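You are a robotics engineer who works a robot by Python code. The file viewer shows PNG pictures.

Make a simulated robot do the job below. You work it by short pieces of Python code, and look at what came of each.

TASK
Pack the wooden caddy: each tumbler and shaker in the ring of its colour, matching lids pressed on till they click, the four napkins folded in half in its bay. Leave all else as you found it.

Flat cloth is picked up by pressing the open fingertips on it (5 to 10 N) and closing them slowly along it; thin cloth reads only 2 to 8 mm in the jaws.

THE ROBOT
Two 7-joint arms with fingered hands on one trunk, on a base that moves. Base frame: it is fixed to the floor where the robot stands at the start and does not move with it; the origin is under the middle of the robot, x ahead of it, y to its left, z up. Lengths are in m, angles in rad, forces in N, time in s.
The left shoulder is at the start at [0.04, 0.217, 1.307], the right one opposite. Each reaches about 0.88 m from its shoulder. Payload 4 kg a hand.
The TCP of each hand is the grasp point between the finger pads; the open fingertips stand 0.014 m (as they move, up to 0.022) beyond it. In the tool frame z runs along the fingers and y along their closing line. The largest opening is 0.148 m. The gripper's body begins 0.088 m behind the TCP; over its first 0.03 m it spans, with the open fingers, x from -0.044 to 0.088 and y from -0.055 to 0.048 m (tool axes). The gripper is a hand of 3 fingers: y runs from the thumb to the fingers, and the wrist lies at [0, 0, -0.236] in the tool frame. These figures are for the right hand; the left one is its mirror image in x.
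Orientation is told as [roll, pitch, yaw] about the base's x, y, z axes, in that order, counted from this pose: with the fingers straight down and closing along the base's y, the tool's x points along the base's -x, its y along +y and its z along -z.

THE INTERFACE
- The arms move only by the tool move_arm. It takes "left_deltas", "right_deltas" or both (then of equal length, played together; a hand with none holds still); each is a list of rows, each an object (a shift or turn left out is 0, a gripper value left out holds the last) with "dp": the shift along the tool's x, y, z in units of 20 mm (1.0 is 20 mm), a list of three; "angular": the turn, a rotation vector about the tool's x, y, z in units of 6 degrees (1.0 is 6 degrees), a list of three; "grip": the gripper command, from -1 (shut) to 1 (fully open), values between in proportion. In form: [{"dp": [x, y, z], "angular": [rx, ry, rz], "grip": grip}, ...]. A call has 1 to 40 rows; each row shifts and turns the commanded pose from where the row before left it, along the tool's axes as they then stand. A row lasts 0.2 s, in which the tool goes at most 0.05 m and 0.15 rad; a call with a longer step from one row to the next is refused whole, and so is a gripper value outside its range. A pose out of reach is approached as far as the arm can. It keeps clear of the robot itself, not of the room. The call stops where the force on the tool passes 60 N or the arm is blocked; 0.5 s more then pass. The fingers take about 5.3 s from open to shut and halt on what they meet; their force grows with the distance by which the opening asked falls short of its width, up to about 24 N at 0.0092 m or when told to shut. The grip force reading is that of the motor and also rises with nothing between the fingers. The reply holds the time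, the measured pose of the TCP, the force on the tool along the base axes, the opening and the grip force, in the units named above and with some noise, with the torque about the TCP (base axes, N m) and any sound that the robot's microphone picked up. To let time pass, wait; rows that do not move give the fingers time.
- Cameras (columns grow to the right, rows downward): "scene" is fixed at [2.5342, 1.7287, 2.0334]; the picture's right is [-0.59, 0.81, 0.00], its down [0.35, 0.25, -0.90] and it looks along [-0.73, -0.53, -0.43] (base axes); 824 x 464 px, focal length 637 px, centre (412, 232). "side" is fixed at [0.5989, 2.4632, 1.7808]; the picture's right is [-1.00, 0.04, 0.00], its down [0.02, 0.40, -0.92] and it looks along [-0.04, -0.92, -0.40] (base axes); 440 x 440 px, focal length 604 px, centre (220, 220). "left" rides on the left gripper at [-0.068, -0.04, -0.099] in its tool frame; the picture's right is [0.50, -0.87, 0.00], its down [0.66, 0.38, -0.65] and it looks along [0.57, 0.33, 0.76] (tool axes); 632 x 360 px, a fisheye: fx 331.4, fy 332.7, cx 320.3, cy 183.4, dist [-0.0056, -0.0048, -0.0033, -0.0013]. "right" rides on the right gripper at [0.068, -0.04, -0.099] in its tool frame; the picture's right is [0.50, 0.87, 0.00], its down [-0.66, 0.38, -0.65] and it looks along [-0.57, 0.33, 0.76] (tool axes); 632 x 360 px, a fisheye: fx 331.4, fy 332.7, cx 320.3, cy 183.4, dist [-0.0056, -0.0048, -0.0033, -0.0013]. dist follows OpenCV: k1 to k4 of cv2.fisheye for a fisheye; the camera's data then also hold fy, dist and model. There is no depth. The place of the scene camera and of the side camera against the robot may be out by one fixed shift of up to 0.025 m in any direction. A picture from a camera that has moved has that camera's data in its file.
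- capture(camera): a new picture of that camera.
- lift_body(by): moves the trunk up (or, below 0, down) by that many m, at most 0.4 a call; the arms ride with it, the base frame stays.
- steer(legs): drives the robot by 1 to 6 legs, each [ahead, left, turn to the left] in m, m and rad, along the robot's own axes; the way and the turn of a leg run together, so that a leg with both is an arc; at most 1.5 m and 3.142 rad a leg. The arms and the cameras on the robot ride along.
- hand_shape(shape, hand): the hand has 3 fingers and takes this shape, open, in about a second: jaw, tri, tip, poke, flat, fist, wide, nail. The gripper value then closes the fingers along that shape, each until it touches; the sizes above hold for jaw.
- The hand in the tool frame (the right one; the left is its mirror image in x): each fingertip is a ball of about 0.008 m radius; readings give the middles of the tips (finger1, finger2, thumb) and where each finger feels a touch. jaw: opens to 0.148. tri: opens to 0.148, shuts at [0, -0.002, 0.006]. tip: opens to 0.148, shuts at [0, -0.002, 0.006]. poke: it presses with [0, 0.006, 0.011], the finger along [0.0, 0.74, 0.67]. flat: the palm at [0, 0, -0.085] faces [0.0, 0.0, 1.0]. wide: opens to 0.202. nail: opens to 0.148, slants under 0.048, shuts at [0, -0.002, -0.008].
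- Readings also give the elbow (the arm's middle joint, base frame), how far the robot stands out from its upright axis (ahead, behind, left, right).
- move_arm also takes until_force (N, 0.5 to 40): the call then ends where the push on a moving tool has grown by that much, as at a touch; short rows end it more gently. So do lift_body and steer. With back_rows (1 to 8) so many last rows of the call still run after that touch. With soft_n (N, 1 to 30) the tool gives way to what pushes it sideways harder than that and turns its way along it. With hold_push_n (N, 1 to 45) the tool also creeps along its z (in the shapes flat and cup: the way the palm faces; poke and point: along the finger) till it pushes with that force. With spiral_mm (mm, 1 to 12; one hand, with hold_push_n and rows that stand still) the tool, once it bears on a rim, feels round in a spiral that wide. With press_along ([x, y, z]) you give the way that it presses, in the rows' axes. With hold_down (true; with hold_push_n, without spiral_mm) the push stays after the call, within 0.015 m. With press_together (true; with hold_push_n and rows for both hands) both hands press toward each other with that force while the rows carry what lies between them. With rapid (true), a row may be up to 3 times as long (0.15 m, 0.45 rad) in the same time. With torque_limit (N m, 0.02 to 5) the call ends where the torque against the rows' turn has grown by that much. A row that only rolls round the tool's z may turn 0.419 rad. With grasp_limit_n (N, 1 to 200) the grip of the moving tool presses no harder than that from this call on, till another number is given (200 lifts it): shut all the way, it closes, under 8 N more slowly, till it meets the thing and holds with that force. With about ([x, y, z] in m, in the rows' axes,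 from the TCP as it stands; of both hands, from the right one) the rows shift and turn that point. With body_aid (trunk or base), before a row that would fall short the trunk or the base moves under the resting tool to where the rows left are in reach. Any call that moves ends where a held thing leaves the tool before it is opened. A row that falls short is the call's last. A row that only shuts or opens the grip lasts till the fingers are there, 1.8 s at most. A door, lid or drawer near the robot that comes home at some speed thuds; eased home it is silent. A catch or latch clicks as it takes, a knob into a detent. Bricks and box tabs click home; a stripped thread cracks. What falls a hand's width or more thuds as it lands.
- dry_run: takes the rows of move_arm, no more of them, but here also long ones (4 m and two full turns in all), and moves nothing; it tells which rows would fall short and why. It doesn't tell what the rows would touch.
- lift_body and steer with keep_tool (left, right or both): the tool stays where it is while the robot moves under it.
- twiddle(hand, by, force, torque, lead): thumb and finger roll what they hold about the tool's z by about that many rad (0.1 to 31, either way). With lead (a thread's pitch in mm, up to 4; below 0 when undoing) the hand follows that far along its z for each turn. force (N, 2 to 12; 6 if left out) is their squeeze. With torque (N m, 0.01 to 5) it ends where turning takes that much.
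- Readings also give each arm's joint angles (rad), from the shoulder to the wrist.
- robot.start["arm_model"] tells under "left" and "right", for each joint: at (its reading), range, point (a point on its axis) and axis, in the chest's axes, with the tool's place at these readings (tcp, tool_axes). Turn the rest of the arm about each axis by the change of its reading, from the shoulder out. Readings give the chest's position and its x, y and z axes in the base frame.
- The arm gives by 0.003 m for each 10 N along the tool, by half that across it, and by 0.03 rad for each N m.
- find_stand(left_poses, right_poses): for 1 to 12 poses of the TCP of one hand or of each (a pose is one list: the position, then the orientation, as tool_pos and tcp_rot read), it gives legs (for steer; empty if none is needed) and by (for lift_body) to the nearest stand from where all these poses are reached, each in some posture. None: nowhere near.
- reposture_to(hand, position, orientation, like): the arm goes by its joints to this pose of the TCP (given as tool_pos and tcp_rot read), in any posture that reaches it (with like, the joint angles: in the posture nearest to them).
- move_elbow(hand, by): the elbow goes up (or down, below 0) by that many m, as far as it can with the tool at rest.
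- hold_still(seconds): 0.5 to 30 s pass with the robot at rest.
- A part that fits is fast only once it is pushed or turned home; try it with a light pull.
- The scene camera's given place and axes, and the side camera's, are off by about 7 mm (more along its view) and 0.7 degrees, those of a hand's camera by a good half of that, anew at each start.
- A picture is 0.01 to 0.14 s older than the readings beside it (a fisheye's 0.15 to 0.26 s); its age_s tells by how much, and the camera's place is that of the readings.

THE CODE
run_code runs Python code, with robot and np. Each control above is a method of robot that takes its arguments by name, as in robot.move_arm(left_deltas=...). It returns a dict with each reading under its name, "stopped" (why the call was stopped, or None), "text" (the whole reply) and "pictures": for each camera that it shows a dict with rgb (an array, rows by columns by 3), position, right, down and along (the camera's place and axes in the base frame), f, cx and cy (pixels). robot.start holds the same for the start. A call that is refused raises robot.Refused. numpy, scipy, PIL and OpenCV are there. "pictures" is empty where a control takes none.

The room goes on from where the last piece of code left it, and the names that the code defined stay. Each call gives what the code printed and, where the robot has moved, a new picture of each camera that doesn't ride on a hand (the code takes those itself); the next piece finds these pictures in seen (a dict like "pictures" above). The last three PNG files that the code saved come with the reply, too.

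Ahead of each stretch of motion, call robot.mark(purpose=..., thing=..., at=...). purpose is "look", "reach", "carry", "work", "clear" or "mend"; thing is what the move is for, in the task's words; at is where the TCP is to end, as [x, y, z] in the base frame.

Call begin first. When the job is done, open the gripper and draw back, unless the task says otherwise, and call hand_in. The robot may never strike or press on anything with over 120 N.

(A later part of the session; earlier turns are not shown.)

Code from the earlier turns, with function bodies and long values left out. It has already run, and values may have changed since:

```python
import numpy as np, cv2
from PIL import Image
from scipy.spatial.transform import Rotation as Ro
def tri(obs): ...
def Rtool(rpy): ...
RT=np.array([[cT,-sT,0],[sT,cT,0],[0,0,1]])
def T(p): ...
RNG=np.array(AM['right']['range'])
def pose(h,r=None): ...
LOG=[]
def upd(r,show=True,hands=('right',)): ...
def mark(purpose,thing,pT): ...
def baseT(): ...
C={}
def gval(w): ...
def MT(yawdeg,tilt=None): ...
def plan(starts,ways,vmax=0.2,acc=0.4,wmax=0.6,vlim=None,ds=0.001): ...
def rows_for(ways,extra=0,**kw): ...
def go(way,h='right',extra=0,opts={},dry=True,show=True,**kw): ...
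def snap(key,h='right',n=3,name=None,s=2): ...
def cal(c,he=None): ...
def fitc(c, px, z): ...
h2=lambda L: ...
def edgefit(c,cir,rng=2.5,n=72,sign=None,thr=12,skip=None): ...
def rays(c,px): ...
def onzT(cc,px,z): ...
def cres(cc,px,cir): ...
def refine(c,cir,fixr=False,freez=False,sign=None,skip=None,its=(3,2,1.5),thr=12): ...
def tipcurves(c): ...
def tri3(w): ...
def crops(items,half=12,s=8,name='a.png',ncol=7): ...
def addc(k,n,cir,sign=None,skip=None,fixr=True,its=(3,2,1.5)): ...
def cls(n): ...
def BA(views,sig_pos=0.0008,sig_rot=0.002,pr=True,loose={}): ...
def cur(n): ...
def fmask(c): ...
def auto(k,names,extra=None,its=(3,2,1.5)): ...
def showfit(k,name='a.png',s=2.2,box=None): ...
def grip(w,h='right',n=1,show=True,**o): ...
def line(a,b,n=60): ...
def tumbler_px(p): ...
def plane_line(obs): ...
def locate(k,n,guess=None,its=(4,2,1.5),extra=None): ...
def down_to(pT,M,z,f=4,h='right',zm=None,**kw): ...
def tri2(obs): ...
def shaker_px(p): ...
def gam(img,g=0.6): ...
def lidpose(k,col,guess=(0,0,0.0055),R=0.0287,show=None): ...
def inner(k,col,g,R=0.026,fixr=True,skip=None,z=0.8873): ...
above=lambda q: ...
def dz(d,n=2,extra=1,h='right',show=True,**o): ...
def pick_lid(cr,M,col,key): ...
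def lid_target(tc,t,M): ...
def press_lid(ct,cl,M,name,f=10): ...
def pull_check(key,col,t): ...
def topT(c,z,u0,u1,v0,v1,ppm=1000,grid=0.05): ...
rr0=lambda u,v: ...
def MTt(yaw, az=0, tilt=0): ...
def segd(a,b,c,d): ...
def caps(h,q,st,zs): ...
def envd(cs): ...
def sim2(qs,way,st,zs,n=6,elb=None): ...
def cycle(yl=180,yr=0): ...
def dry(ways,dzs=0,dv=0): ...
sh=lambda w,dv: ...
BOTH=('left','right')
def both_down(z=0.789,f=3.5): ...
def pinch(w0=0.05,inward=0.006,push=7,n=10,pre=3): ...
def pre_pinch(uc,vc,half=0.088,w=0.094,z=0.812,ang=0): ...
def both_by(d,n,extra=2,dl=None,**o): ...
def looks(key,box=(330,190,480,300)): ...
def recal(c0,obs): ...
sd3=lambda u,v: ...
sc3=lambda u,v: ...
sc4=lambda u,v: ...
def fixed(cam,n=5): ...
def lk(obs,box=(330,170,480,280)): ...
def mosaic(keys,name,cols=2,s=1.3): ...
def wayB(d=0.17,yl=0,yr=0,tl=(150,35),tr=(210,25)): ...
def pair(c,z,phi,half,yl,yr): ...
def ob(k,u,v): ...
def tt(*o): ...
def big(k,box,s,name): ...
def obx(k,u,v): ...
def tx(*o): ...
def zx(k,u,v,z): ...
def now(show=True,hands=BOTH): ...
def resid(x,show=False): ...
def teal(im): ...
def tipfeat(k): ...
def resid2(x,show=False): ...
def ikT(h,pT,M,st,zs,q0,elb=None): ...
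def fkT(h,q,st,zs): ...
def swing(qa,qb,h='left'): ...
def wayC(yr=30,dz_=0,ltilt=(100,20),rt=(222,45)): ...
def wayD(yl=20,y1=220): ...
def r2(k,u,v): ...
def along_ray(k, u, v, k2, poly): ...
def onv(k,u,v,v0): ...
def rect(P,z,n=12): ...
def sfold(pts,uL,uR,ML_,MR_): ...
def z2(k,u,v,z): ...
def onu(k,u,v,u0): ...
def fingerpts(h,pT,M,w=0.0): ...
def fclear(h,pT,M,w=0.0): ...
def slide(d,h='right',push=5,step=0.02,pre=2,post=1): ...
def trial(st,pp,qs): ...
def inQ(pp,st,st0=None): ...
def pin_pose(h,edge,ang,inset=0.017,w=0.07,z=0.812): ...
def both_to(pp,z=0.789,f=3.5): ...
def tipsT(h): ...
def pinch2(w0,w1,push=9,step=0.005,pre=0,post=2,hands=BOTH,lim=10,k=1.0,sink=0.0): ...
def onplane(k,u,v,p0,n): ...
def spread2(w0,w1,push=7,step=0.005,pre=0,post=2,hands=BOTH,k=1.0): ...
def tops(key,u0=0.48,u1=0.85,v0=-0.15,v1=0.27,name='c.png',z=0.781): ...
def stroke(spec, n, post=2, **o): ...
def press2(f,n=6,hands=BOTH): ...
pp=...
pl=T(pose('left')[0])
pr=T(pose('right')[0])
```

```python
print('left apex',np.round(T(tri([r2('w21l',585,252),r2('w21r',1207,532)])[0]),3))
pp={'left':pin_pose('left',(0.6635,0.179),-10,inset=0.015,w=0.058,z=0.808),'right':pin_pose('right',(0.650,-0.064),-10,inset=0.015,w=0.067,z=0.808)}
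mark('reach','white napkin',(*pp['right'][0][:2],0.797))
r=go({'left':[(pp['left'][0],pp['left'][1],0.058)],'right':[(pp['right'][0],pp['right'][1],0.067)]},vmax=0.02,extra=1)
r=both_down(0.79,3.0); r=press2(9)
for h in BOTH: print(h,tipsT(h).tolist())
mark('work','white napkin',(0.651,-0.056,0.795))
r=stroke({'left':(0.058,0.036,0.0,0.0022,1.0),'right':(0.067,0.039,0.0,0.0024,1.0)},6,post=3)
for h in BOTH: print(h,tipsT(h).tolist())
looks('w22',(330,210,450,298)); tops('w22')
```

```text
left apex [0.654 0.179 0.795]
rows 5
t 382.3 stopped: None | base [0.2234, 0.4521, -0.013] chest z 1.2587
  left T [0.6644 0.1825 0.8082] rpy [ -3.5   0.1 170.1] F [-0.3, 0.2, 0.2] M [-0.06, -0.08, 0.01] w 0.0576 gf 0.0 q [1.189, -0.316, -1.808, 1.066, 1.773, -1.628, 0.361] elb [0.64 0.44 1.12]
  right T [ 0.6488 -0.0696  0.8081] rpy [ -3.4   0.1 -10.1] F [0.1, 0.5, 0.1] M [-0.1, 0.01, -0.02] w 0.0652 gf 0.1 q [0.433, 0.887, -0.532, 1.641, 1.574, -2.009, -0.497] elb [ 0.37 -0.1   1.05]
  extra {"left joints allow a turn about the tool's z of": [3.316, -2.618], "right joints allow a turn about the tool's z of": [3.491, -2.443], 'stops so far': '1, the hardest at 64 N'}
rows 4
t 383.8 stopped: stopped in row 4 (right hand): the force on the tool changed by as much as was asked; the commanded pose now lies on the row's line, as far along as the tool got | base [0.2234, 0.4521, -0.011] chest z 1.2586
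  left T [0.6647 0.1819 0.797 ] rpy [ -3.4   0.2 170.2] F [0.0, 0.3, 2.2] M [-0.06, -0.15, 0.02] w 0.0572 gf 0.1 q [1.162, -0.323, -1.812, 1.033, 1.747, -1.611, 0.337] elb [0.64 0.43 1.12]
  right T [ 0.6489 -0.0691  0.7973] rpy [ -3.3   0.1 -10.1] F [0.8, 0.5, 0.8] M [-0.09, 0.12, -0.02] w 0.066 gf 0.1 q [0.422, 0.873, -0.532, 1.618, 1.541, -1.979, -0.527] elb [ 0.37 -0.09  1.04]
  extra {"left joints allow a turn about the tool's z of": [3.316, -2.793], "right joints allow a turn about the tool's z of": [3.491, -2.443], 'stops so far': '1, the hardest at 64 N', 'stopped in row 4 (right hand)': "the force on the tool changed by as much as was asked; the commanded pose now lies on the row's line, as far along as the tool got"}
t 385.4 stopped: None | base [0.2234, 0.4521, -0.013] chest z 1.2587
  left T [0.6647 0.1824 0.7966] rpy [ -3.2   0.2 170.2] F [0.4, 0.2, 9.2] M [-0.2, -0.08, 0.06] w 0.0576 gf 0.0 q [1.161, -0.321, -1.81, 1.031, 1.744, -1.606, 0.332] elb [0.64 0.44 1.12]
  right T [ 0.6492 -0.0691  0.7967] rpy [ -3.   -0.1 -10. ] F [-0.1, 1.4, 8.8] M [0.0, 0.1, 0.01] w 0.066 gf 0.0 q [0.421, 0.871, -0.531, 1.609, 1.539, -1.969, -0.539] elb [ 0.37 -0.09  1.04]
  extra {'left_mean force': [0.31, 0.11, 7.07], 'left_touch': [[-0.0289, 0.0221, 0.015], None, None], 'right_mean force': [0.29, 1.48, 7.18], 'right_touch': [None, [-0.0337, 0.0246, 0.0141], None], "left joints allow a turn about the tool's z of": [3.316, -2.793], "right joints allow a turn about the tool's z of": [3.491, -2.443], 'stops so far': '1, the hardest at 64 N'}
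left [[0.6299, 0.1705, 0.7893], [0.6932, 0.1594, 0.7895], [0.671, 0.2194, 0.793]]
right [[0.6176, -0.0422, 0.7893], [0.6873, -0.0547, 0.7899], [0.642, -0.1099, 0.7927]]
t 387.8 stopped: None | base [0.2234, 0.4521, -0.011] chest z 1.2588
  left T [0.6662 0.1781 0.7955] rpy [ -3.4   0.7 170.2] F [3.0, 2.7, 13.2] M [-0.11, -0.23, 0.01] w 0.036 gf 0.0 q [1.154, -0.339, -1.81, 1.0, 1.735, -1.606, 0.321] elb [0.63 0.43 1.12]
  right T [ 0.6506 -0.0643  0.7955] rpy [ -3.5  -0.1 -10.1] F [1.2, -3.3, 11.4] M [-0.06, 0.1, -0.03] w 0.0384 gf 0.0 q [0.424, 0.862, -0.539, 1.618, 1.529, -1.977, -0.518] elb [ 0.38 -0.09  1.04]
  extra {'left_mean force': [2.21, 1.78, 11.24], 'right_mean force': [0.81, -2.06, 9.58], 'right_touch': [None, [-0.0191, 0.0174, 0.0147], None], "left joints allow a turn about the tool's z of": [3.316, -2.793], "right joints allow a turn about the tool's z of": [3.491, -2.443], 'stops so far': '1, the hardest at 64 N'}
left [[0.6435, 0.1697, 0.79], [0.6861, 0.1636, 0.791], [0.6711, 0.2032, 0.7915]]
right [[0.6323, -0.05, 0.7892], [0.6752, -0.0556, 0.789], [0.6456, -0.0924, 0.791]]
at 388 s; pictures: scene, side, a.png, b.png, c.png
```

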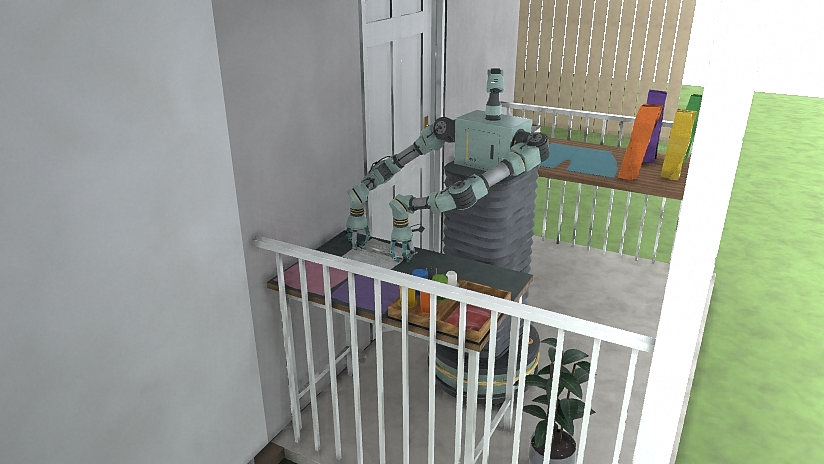

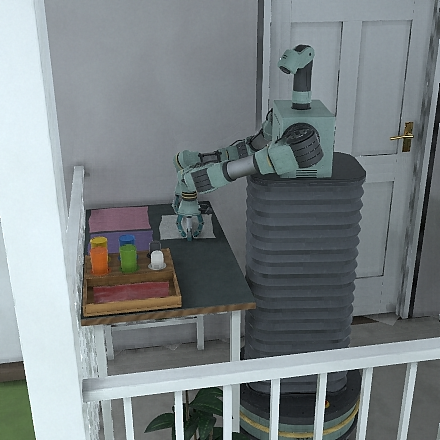

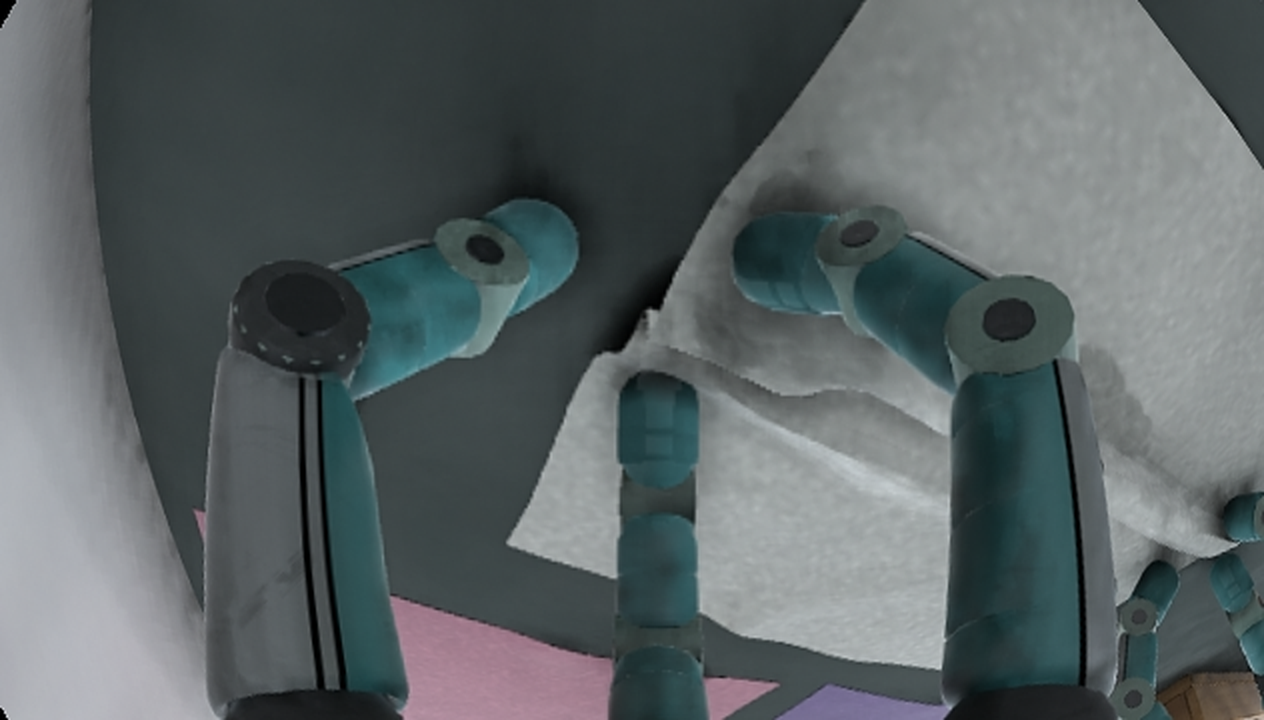

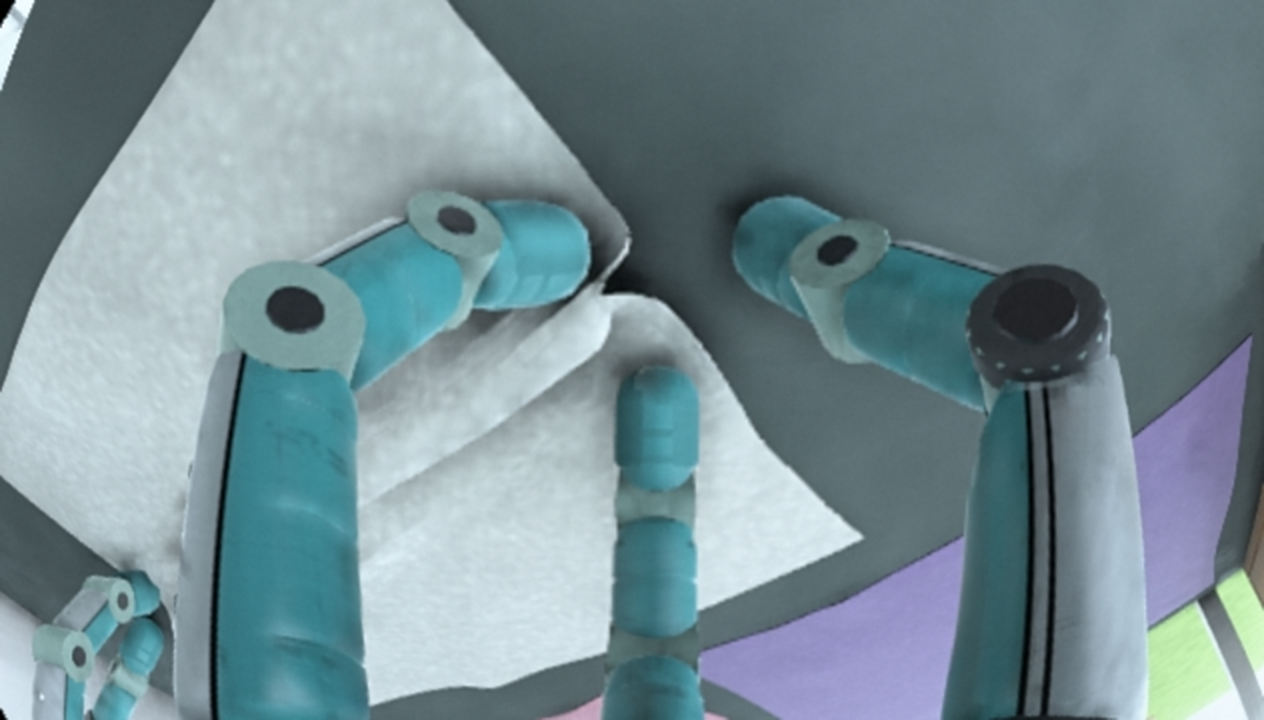

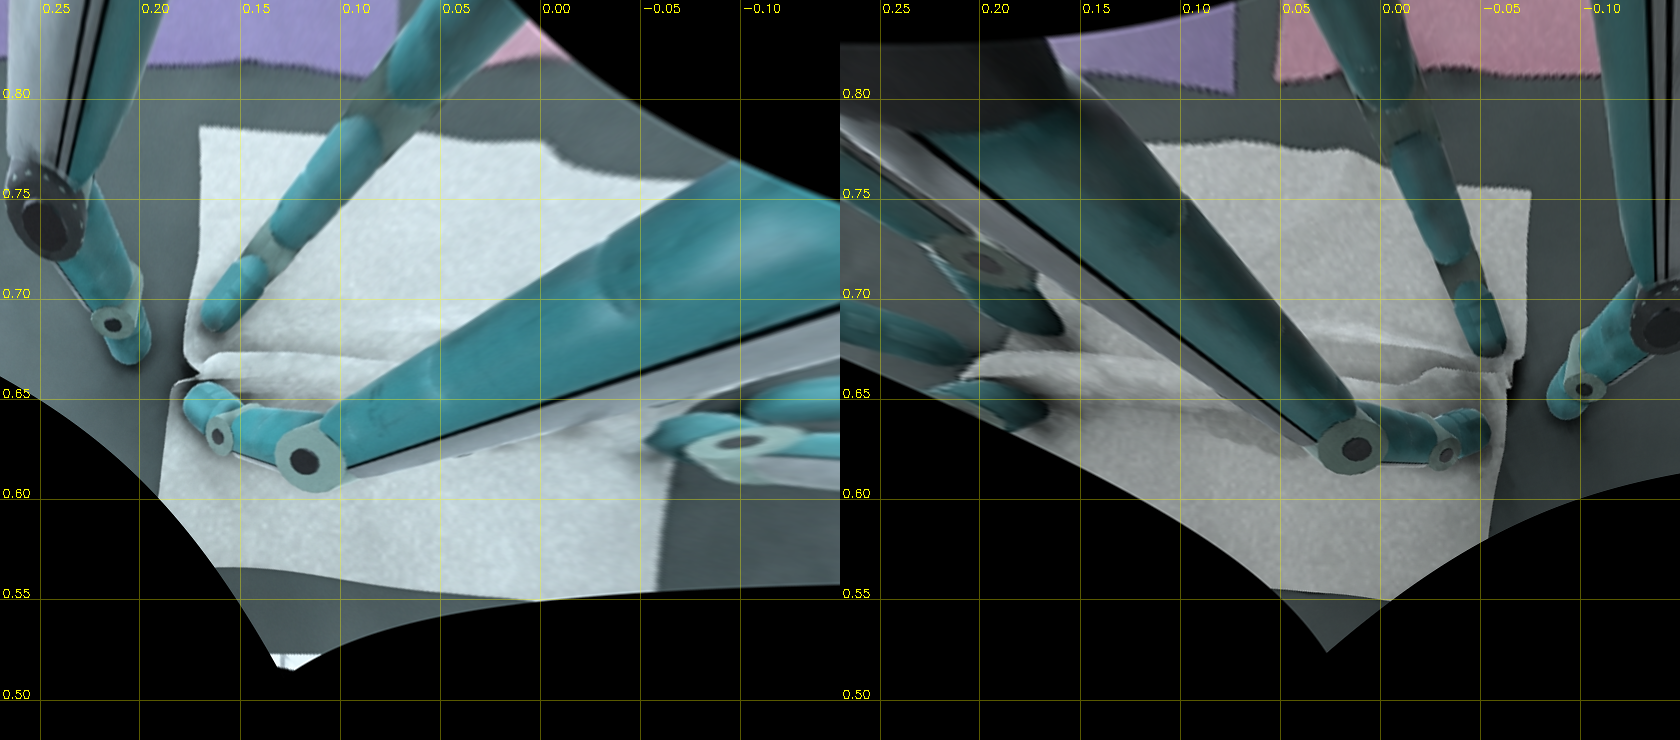

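```python
def desc(M):
    z=M[:,2]; tilt=np.degrees(np.arccos(np.clip(-z[2],-1,1))); az=np.degrees(np.arctan2(-z[1],-z[0]))
    a=np.radians(az); ax=np.array([-np.sin(a),np.cos(a),0]); D=Ro.from_rotvec(-ax*np.radians(tilt)).as_matrix()@M
    yaw=np.degrees(np.arctan2(-D[0,1],D[1,1])); return (round(yaw),round(az),round(tilt))
last=None
for l in LOG:
    if 'time' in l and 195<l['time']<311 and 'left_tool_pos' in l:
        s='%6.1f b%s z%.2f'%(l['time'],np.round(T(list(l['robot x, y, heading'][:2])+[0])[:2],2),l['chest position'][2])
        for h in BOTH:
            M=RT.T@Rtool(l[h+'_tcp_rot']); s+=' | %s %s %s w%.3f gf%.0f q5-7 %s'%(h[0],np.round(T(l[h+'_tool_pos']),3),desc(M),l[h+'_width'],l[h+'_finger_force'],np.round(l[h+'_joint angles'][4:],1))
        print(s)
print([k for k in C if not k.startswith('w')][-90:]); print(RNG)
```

```text
195.5 b[0.28 0.36] z1.26 | l [0.666 0.275 0.795] (180, -37, 0) w0.006 gf0 q5-7 [-2.7  1.8  2.6] | r [0.664 0.105 0.792] (0, -45, 0) w0.009 gf24 q5-7 [ 1.6 -2.2  0. ]
 197.7 b[0.28 0.36] z1.26 | l [0.666 0.276 0.813] (-180, -45, 0) w0.000 gf3 q5-7 [-2.7  1.9  2.6] | r [0.664 0.104 0.812] (0, -33, 0) w0.000 gf4 q5-7 [ 1.6 -2.2  0.1]
 201.6 b[0.28 0.36] z1.26 | l [0.666 0.305 0.812] (180, -94, 4) w0.094 gf0 q5-7 [-2.7  1.9  2.6] | r [0.666 0.075 0.812] (0, 92, 3) w0.094 gf0 q5-7 [ 1.6 -2.2  0.1]
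 203.2 b[0.28 0.36] z1.26 | l [0.667 0.306 0.797] (180, -92, 3) w0.094 gf0 q5-7 [-2.7  1.9  2.6] | r [0.666 0.075 0.797] (0, 90, 3) w0.094 gf0 q5-7 [ 1.6 -2.2 -0. ]
 205.6 b[0.28 0.36] z1.26 | l [0.666 0.296 0.795] (180, -95, 4) w0.048 gf0 q5-7 [-2.7  1.9  2.6] | r [0.667 0.083 0.796] (0, 94, 4) w0.050 gf0 q5-7 [ 1.6 -2.2  0. ]
 209.4 b[0.28 0.36] z1.26 | l [0.667 0.284 0.792] (-180, -93, 4) w0.018 gf24 q5-7 [-2.7  1.9  2.6] | r [0.667 0.095 0.792] (0, 96, 4) w0.012 gf23 q5-7 [ 1.6 -2.2  0. ]
 211.5 b[0.28 0.36] z1.26 | l [0.666 0.283 0.839] (180, -93, 4) w0.014 gf24 q5-7 [-2.7  1.9  2.6] | r [0.666 0.097 0.839] (0, 94, 4) w0.012 gf24 q5-7 [ 1.7 -2.3  0.2]
 214.5 b[0.28 0.36] z1.26 | l [0.666 0.305 0.945] (-180, 0, 0) w0.014 gf24 q5-7 [-2.5  2.1  2.6] | r [0.666 0.08  0.945] (0, 30, 0) w0.012 gf24 q5-7 [ 2.1 -2.4  0.4]
 216.7 b[0.28 0.36] z1.26 | l [0.687 0.299 0.921] (165, 132, 0) w0.014 gf24 q5-7 [-2.5  2.   2.4] | r [0.642 0.083 0.921] (-15, -60, 0) w0.000 gf6 q5-7 [ 2.  -2.3  0.6]
 223.0 b[0.28 0.36] z1.26 | l [0.67 0.38 1.11] (-9, 119, 8) w0.001 gf0 q5-7 [-1.9  1.6 -0.5] | r [0.67 0.2  0.98] (89, -90, 55) w0.050 gf0 q5-7 [ 2.4 -2.2 -1.6]
 227.5 b[0.28 0.36] z1.26 | l [0.7  0.44 0.98] (105, 161, 0) w0.089 gf0 q5-7 [-2.2  1.8  1.3] | r [0.69  0.255 0.98 ] (60, 105, 0) w0.089 gf0 q5-7 [ 2.3 -2.4 -0.2]
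 231.8 b[0.28 0.36] z1.26 | l [0.679 0.56  0.98 ] (90, 90, 55) w0.049 gf0 q5-7 [-1.2  1.   0. ] | r [0.682 0.376 0.84 ] (5, 95, 0) w0.060 gf0 q5-7 [ 1.7 -2.1  0.5]
 233.2 b[0.28 0.36] z1.26 | l [0.679 0.559 0.98 ] (90, 90, 55) w0.049 gf0 q5-7 [-1.2  1.   0. ] | r [0.681 0.376 0.836] (5, 95, 0) w0.031 gf0 q5-7 [ 1.7 -2.1  0.5]
 238.5 b[0.28 0.36] z1.26 | l [0.679 0.559 0.98 ] (90, 90, 55) w0.049 gf0 q5-7 [-1.2  1.   0. ] | r [0.66  0.359 1.13 ] (50, -120, 8) w0.000 gf10 q5-7 [ 2.5 -2.3  0.2]
 242.9 b[0.28 0.36] z1.26 | l [0.687 0.348 0.974] (49, 108, 87) w0.054 gf0 q5-7 [-0.9  0.1 -1. ] | r [0.66  0.358 1.13 ] (50, -120, 8) w0.000 gf10 q5-7 [ 2.5 -2.3  0.2]
 246.8 b[0.28 0.36] z1.26 | l [0.687 0.348 0.974] (49, 108, 87) w0.000 gf10 q5-7 [-0.9  0.1 -1. ] | r [0.66  0.358 1.13 ] (50, -120, 8) w0.000 gf10 q5-7 [ 2.5 -2.3  0.2]
 250.7 b[0.28 0.36] z1.26 | l [0.679 0.42  1.14 ] (48, 116, 15) w0.000 gf10 q5-7 [ 2.3 -0.8 -2.3] | r [0.665 0.294 1.07 ] (70, -95, 45) w0.000 gf10 q5-7 [ 2.3 -2.3 -0.7]
 253.1 b[0.28 0.36] z1.26 | l [0.679 0.421 1.14 ] (48, 116, 15) w0.000 gf10 q5-7 [ 2.3 -0.8 -2.3] | r [0.664 0.295 1.07 ] (70, -95, 45) w0.052 gf0 q5-7 [ 2.3 -2.3 -0.7]
 256.4 b[0.28 0.36] z1.26 | l [0.679 0.421 1.14 ] (48, 116, 15) w0.000 gf10 q5-7 [ 2.3 -0.8 -2.3] | r [0.665 0.235 0.99 ] (60, -95, 60) w0.052 gf0 q5-7 [ 2.3 -2.3 -1.1]
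 266.1 b[0.29 0.57] z1.26 | l [0.679 0.638 1.14 ] (48, 116, 15) w0.000 gf10 q5-7 [ 2.3 -0.8 -2.3] | r [0.666 0.235 0.989] (60, -94, 60) w0.052 gf0 q5-7 [ 2.8 -2.4 -1.4]
 273.7 b[0.29 0.57] z1.26 | l [0.83  0.615 1.21 ] (-138, 131, 15) w0.000 gf10 q5-7 [ 2.5 -1.4  0.6] | r [0.755 0.45  1.041] (52, -120, 68) w0.052 gf0 q5-7 [ 1.9 -2.2 -1.3]
 275.5 b[0.29 0.57] z1.26 | l [0.83  0.615 1.21 ] (-138, 131, 15) w0.000 gf10 q5-7 [ 2.5 -1.4  0.6] | r [0.755 0.45  1.041] (52, -120, 68) w0.052 gf0 q5-7 [ 1.9 -2.2 -1.3]
 280.0 b[0.29 0.57] z1.26 | l [0.83  0.616 1.21 ] (-138, 131, 15) w0.000 gf10 q5-7 [ 2.5 -1.4  0.6] | r [0.848 0.585 1.035] (48, -132, 70) w0.039 gf0 q5-7 [ 1.1 -1.4 -1.5]
 283.1 b[0.29 0.57] z1.26 | l [0.83  0.616 1.21 ] (-138, 131, 15) w0.000 gf10 q5-7 [ 2.5 -1.4  0.6] | r [0.848 0.585 1.034] (48, -132, 70) w0.000 gf10 q5-7 [ 1.1 -1.4 -1.5]
 291.4 b[0.29 0.57] z1.26 | l [1.01  0.671 1.108] (40, 155, 35) w0.000 gf10 q5-7 [ 1.7 -1.4 -2.7] | r [0.82 0.67 1.11] (0, -145, 20) w0.000 gf10 q5-7 [ 1.9 -2.4  0.6]
 295.9 b[0.29 0.57] z1.26 | l [1.019 0.581 0.929] (44, 152, 40) w0.000 gf10 q5-7 [ 1.2 -1.  -2.7] | r [0.816 0.582 0.928] (0, -144, 19) w0.000 gf9 q5-7 [ 1.5 -2.2  0.2]
 299.5 b[0.29 0.57] z1.26 | l [1.018 0.643 0.824] (50, 152, 40) w0.000 gf10 q5-7 [ 1.2 -0.7 -2.9] | r [0.816 0.642 0.824] (0, -146, 19) w0.000 gf10 q5-7 [ 1.1 -1.8 -0. ]
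 300.5 b[0.29 0.57] z1.26 | l [1.018 0.657 0.832] (50, 152, 40) w0.000 gf10 q5-7 [ 1.2 -0.7 -2.9] | r [0.816 0.659 0.827] (0, -146, 19) w0.000 gf10 q5-7 [ 1.1 -1.8 -0. ]
 301.7 b[0.29 0.57] z1.26 | l [1.018 0.657 0.832] (50, 152, 40) w0.020 gf0 q5-7 [ 1.2 -0.7 -2.9] | r [0.816 0.659 0.827] (0, -146, 19) w0.022 gf0 q5-7 [ 1.1 -1.8 -0. ]
 304.1 b[0.29 0.57] z1.26 | l [1.    0.675 0.931] (55, 152, 38) w0.049 gf0 q5-7 [ 1.3 -1.  -2.6] | r [0.8   0.665 0.93 ] (0, -144, 15) w0.051 gf0 q5-7 [ 1.4 -2.3  0.3]
 310.1 b[0.29 0.57] z1.26 | l [0.652 0.541 0.869] (180, -94, 4) w0.069 gf0 q5-7 [ 1.8 -1.6  0.8] | r [ 0.662 -0.012  0.83 ] (0, -112, 0) w0.147 gf0 q5-7 [ 1.7 -1.9 -1.1]
 310.1 b[0.29 0.57] z1.26 | l [0.652 0.541 0.869] (180, -94, 4) w0.069 gf0 q5-7 [ 1.8 -1.6  0.8] | r [ 0.662 -0.012  0.83 ] (0, -112, 0) w0.147 gf0 q5-7 [ 1.7 -1.9 -1.1]
['q1s', 'q1d', 'q2r', 'q2l', 'q3r', 'q3l', 'q3s', 'q3d', 'q4r', 'q4l', 'q4s', 'q4d', 'q5r', 'q5l', 'q5s', 'q5d', 'q6r', 'q6l', 'q7r', 'q7l', 'q7s', 'q7d', 'q8r', 'q8l', 'q8s', 'q8d', 'q9r', 'q9l', 'q9s', 'q9d', 'r1l', 'r1r', 'r1s', 'r1d', 'r2r', 'r2l', 'r2s', 'r2d', 'r3r', 'r3l', 'r3s', 'r3d', 'r4r', 'r4l', 'r4s', 'r4d', 'r5r', 'r5l', 'r5s', 'r5d', 'r6l', 'r6r', 'r6s', 'r6d', 's1r', 's1l', 's1s', 's1d', 's2l', 's2r', 's2s', 's2d', 's3r', 's3l', 's3s', 's3d', 's4r', 's4l', 's4s', 's4d', 's5r', 's5l', 's5s', 's5d', 's6l', 's6r', 's6s', 's6d', 's7r', 's7l', 's7s', 's7d', 's8r', 's8l', 's8s', 's8d', 's9r', 's9l', 's9s', 's9d']
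[[-1.1519  2.9671]
 [-0.4014  2.5656]
 [-2.5656  2.5656]
 [ 0.0349  2.5133]
 [-2.8623  2.8623]
 [-2.8623  2.8623]
 [-3.002   3.002 ]]
at 388 s; pictures: none, as the robot has not moved
```

```python
ks=[k for k in C if not k.startswith('w')]; print(ks[-150:-88])
def tile(keys,name,cols=3,s=1.0,g=0.7):
    ims=[]
    for k in keys:
        im=gam(C[k]['rgb'],g).copy(); 
        if s!=1: im=np.array(Image.fromarray(im).resize((int(im.shape[1]*s),int(im.shape[0]*s)),Image.LANCZOS))
        cv2.putText(im,k+(' z%.3f'%C[k]['tool'][0][2] if 'tool' in C[k] else ''),(5,18),0,0.6,(255,255,0),2); ims.append(im)
    while len(ims)%cols: ims.append(np.zeros_like(ims[0]))
    Image.fromarray(np.vstack([np.hstack(ims[i:i+cols]) for i in range(0,len(ims),cols)])).save(name)
hk=[k for k in ks if 'tool' in C[k]]
print([(k,round(float(C[k]['tool'][0][2]),3)) for k in hk[-90:]])
```

```text
['l', 'm', 'm2', 'n', 'o', 'o2', 'p', 'q', 'r', 's', 't', 'u', 'v', 'x', 'x2', 'x3', 'x4', 'y', 'z', 'a2', 'b20', 'b21', 'c3', 'd3', 'e3', 'f30', 'f31', 'g3', 'h3', 'i3', 'j30', 'j31', 'n0', 'n1', 'n2', 'l2', 'n3', 'l3', 'n4', 'l4', 'n5', 'l5', 'n6', 'l6', 'n7', 'l7', 'p1r', 'p1l', 'p1s', 'p1d', 'p2r', 'p2l', 'p2s', 'p2d', 'n9r', 'n9l', 'n9s', 'n9d', 'q1r', 'q1l', 'q1s', 'q1d']
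[('t', 0.819), ('u', 0.795), ('v', 0.835), ('x', 0.906), ('x2', 0.904), ('x3', 0.905), ('x4', 0.91), ('y', 0.819), ('z', 0.795), ('a2', 0.92), ('b20', 0.905), ('b21', 0.911), ('c3', 0.817), ('d3', 0.795), ('e3', 0.92), ('f30', 0.905), ('f31', 0.911), ('g3', 0.818), ('h3', 0.795), ('i3', 0.921), ('j30', 0.905), ('j31', 0.91), ('n0', 0.954), ('n1', 0.953), ('n2', 0.818), ('l2', 0.817), ('n3', 0.792), ('l3', 0.795), ('n4', 0.812), ('l4', 0.813), ('n5', 0.797), ('l5', 0.797), ('n6', 0.796), ('l6', 0.795), ('n7', 0.792), ('l7', 0.792), ('p1r', 0.839), ('p1l', 0.839), ('p2r', 0.945), ('p2l', 0.945), ('n9r', 0.945), ('n9l', 0.945), ('q1r', 0.921), ('q1l', 0.921), ('q2r', 0.921), ('q2l', 0.921), ('q3r', 0.98), ('q3l', 1.11), ('q4r', 0.98), ('q4l', 1.11), ('q5r', 0.98), ('q5l', 0.98), ('q6r', 0.98), ('q6l', 0.98), ('q7r', 0.84), ('q7l', 0.981), ('q8r', 0.836), ('q8l', 0.981), ('q9r', 1.13), ('q9l', 0.981), ('r1l', 0.981), ('r1r', 1.13), ('r2r', 1.13), ('r2l', 0.974), ('r3r', 1.13), ('r3l', 0.974), ('r4r', 1.071), ('r4l', 1.14), ('r5r', 0.99), ('r5l', 1.14), ('r6l', 1.14), ('r6r', 0.99), ('s1r', 1.041), ('s1l', 1.21), ('s2l', 1.21), ('s2r', 1.041), ('s3r', 1.035), ('s3l', 1.21), ('s4r', 1.034), ('s4l', 1.21), ('s5r', 1.11), ('s5l', 1.108), ('s6l', 1.108), ('s6r', 1.11), ('s7r', 0.928), ('s7l', 0.929), ('s8r', 0.824), ('s8l', 0.824), ('s9r', 0.93), ('s9l', 0.931)]
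at 388 s; pictures: none, as the robot has not moved
```

```python
tile(['n5','n6','n7','l5','l6','l7','p1r','p2r','q1r','p1l','p2l','q1l'],'a.png',3)
tile(['r1l','r2l','r3l','r5r','r6r','s1r','s2r','s3r','s4r','s5l','s5r','s6l'],'b.png',3)
ims=[]
for k in ['p1s','p2s','q9s','r4s','r6s','s1s','s4s','s5s']:
    ims.append(np.array(Image.fromarray(gam(C[k]['rgb'],0.7)).crop((360,150,520,310)).resize((480,480),Image.LANCZOS)))
Image.fromarray(np.vstack([np.hstack(ims[:4]),np.hstack(ims[4:])])).save('c.png')
```

```text
at 388 s; pictures: a.png, b.png, c.png
```

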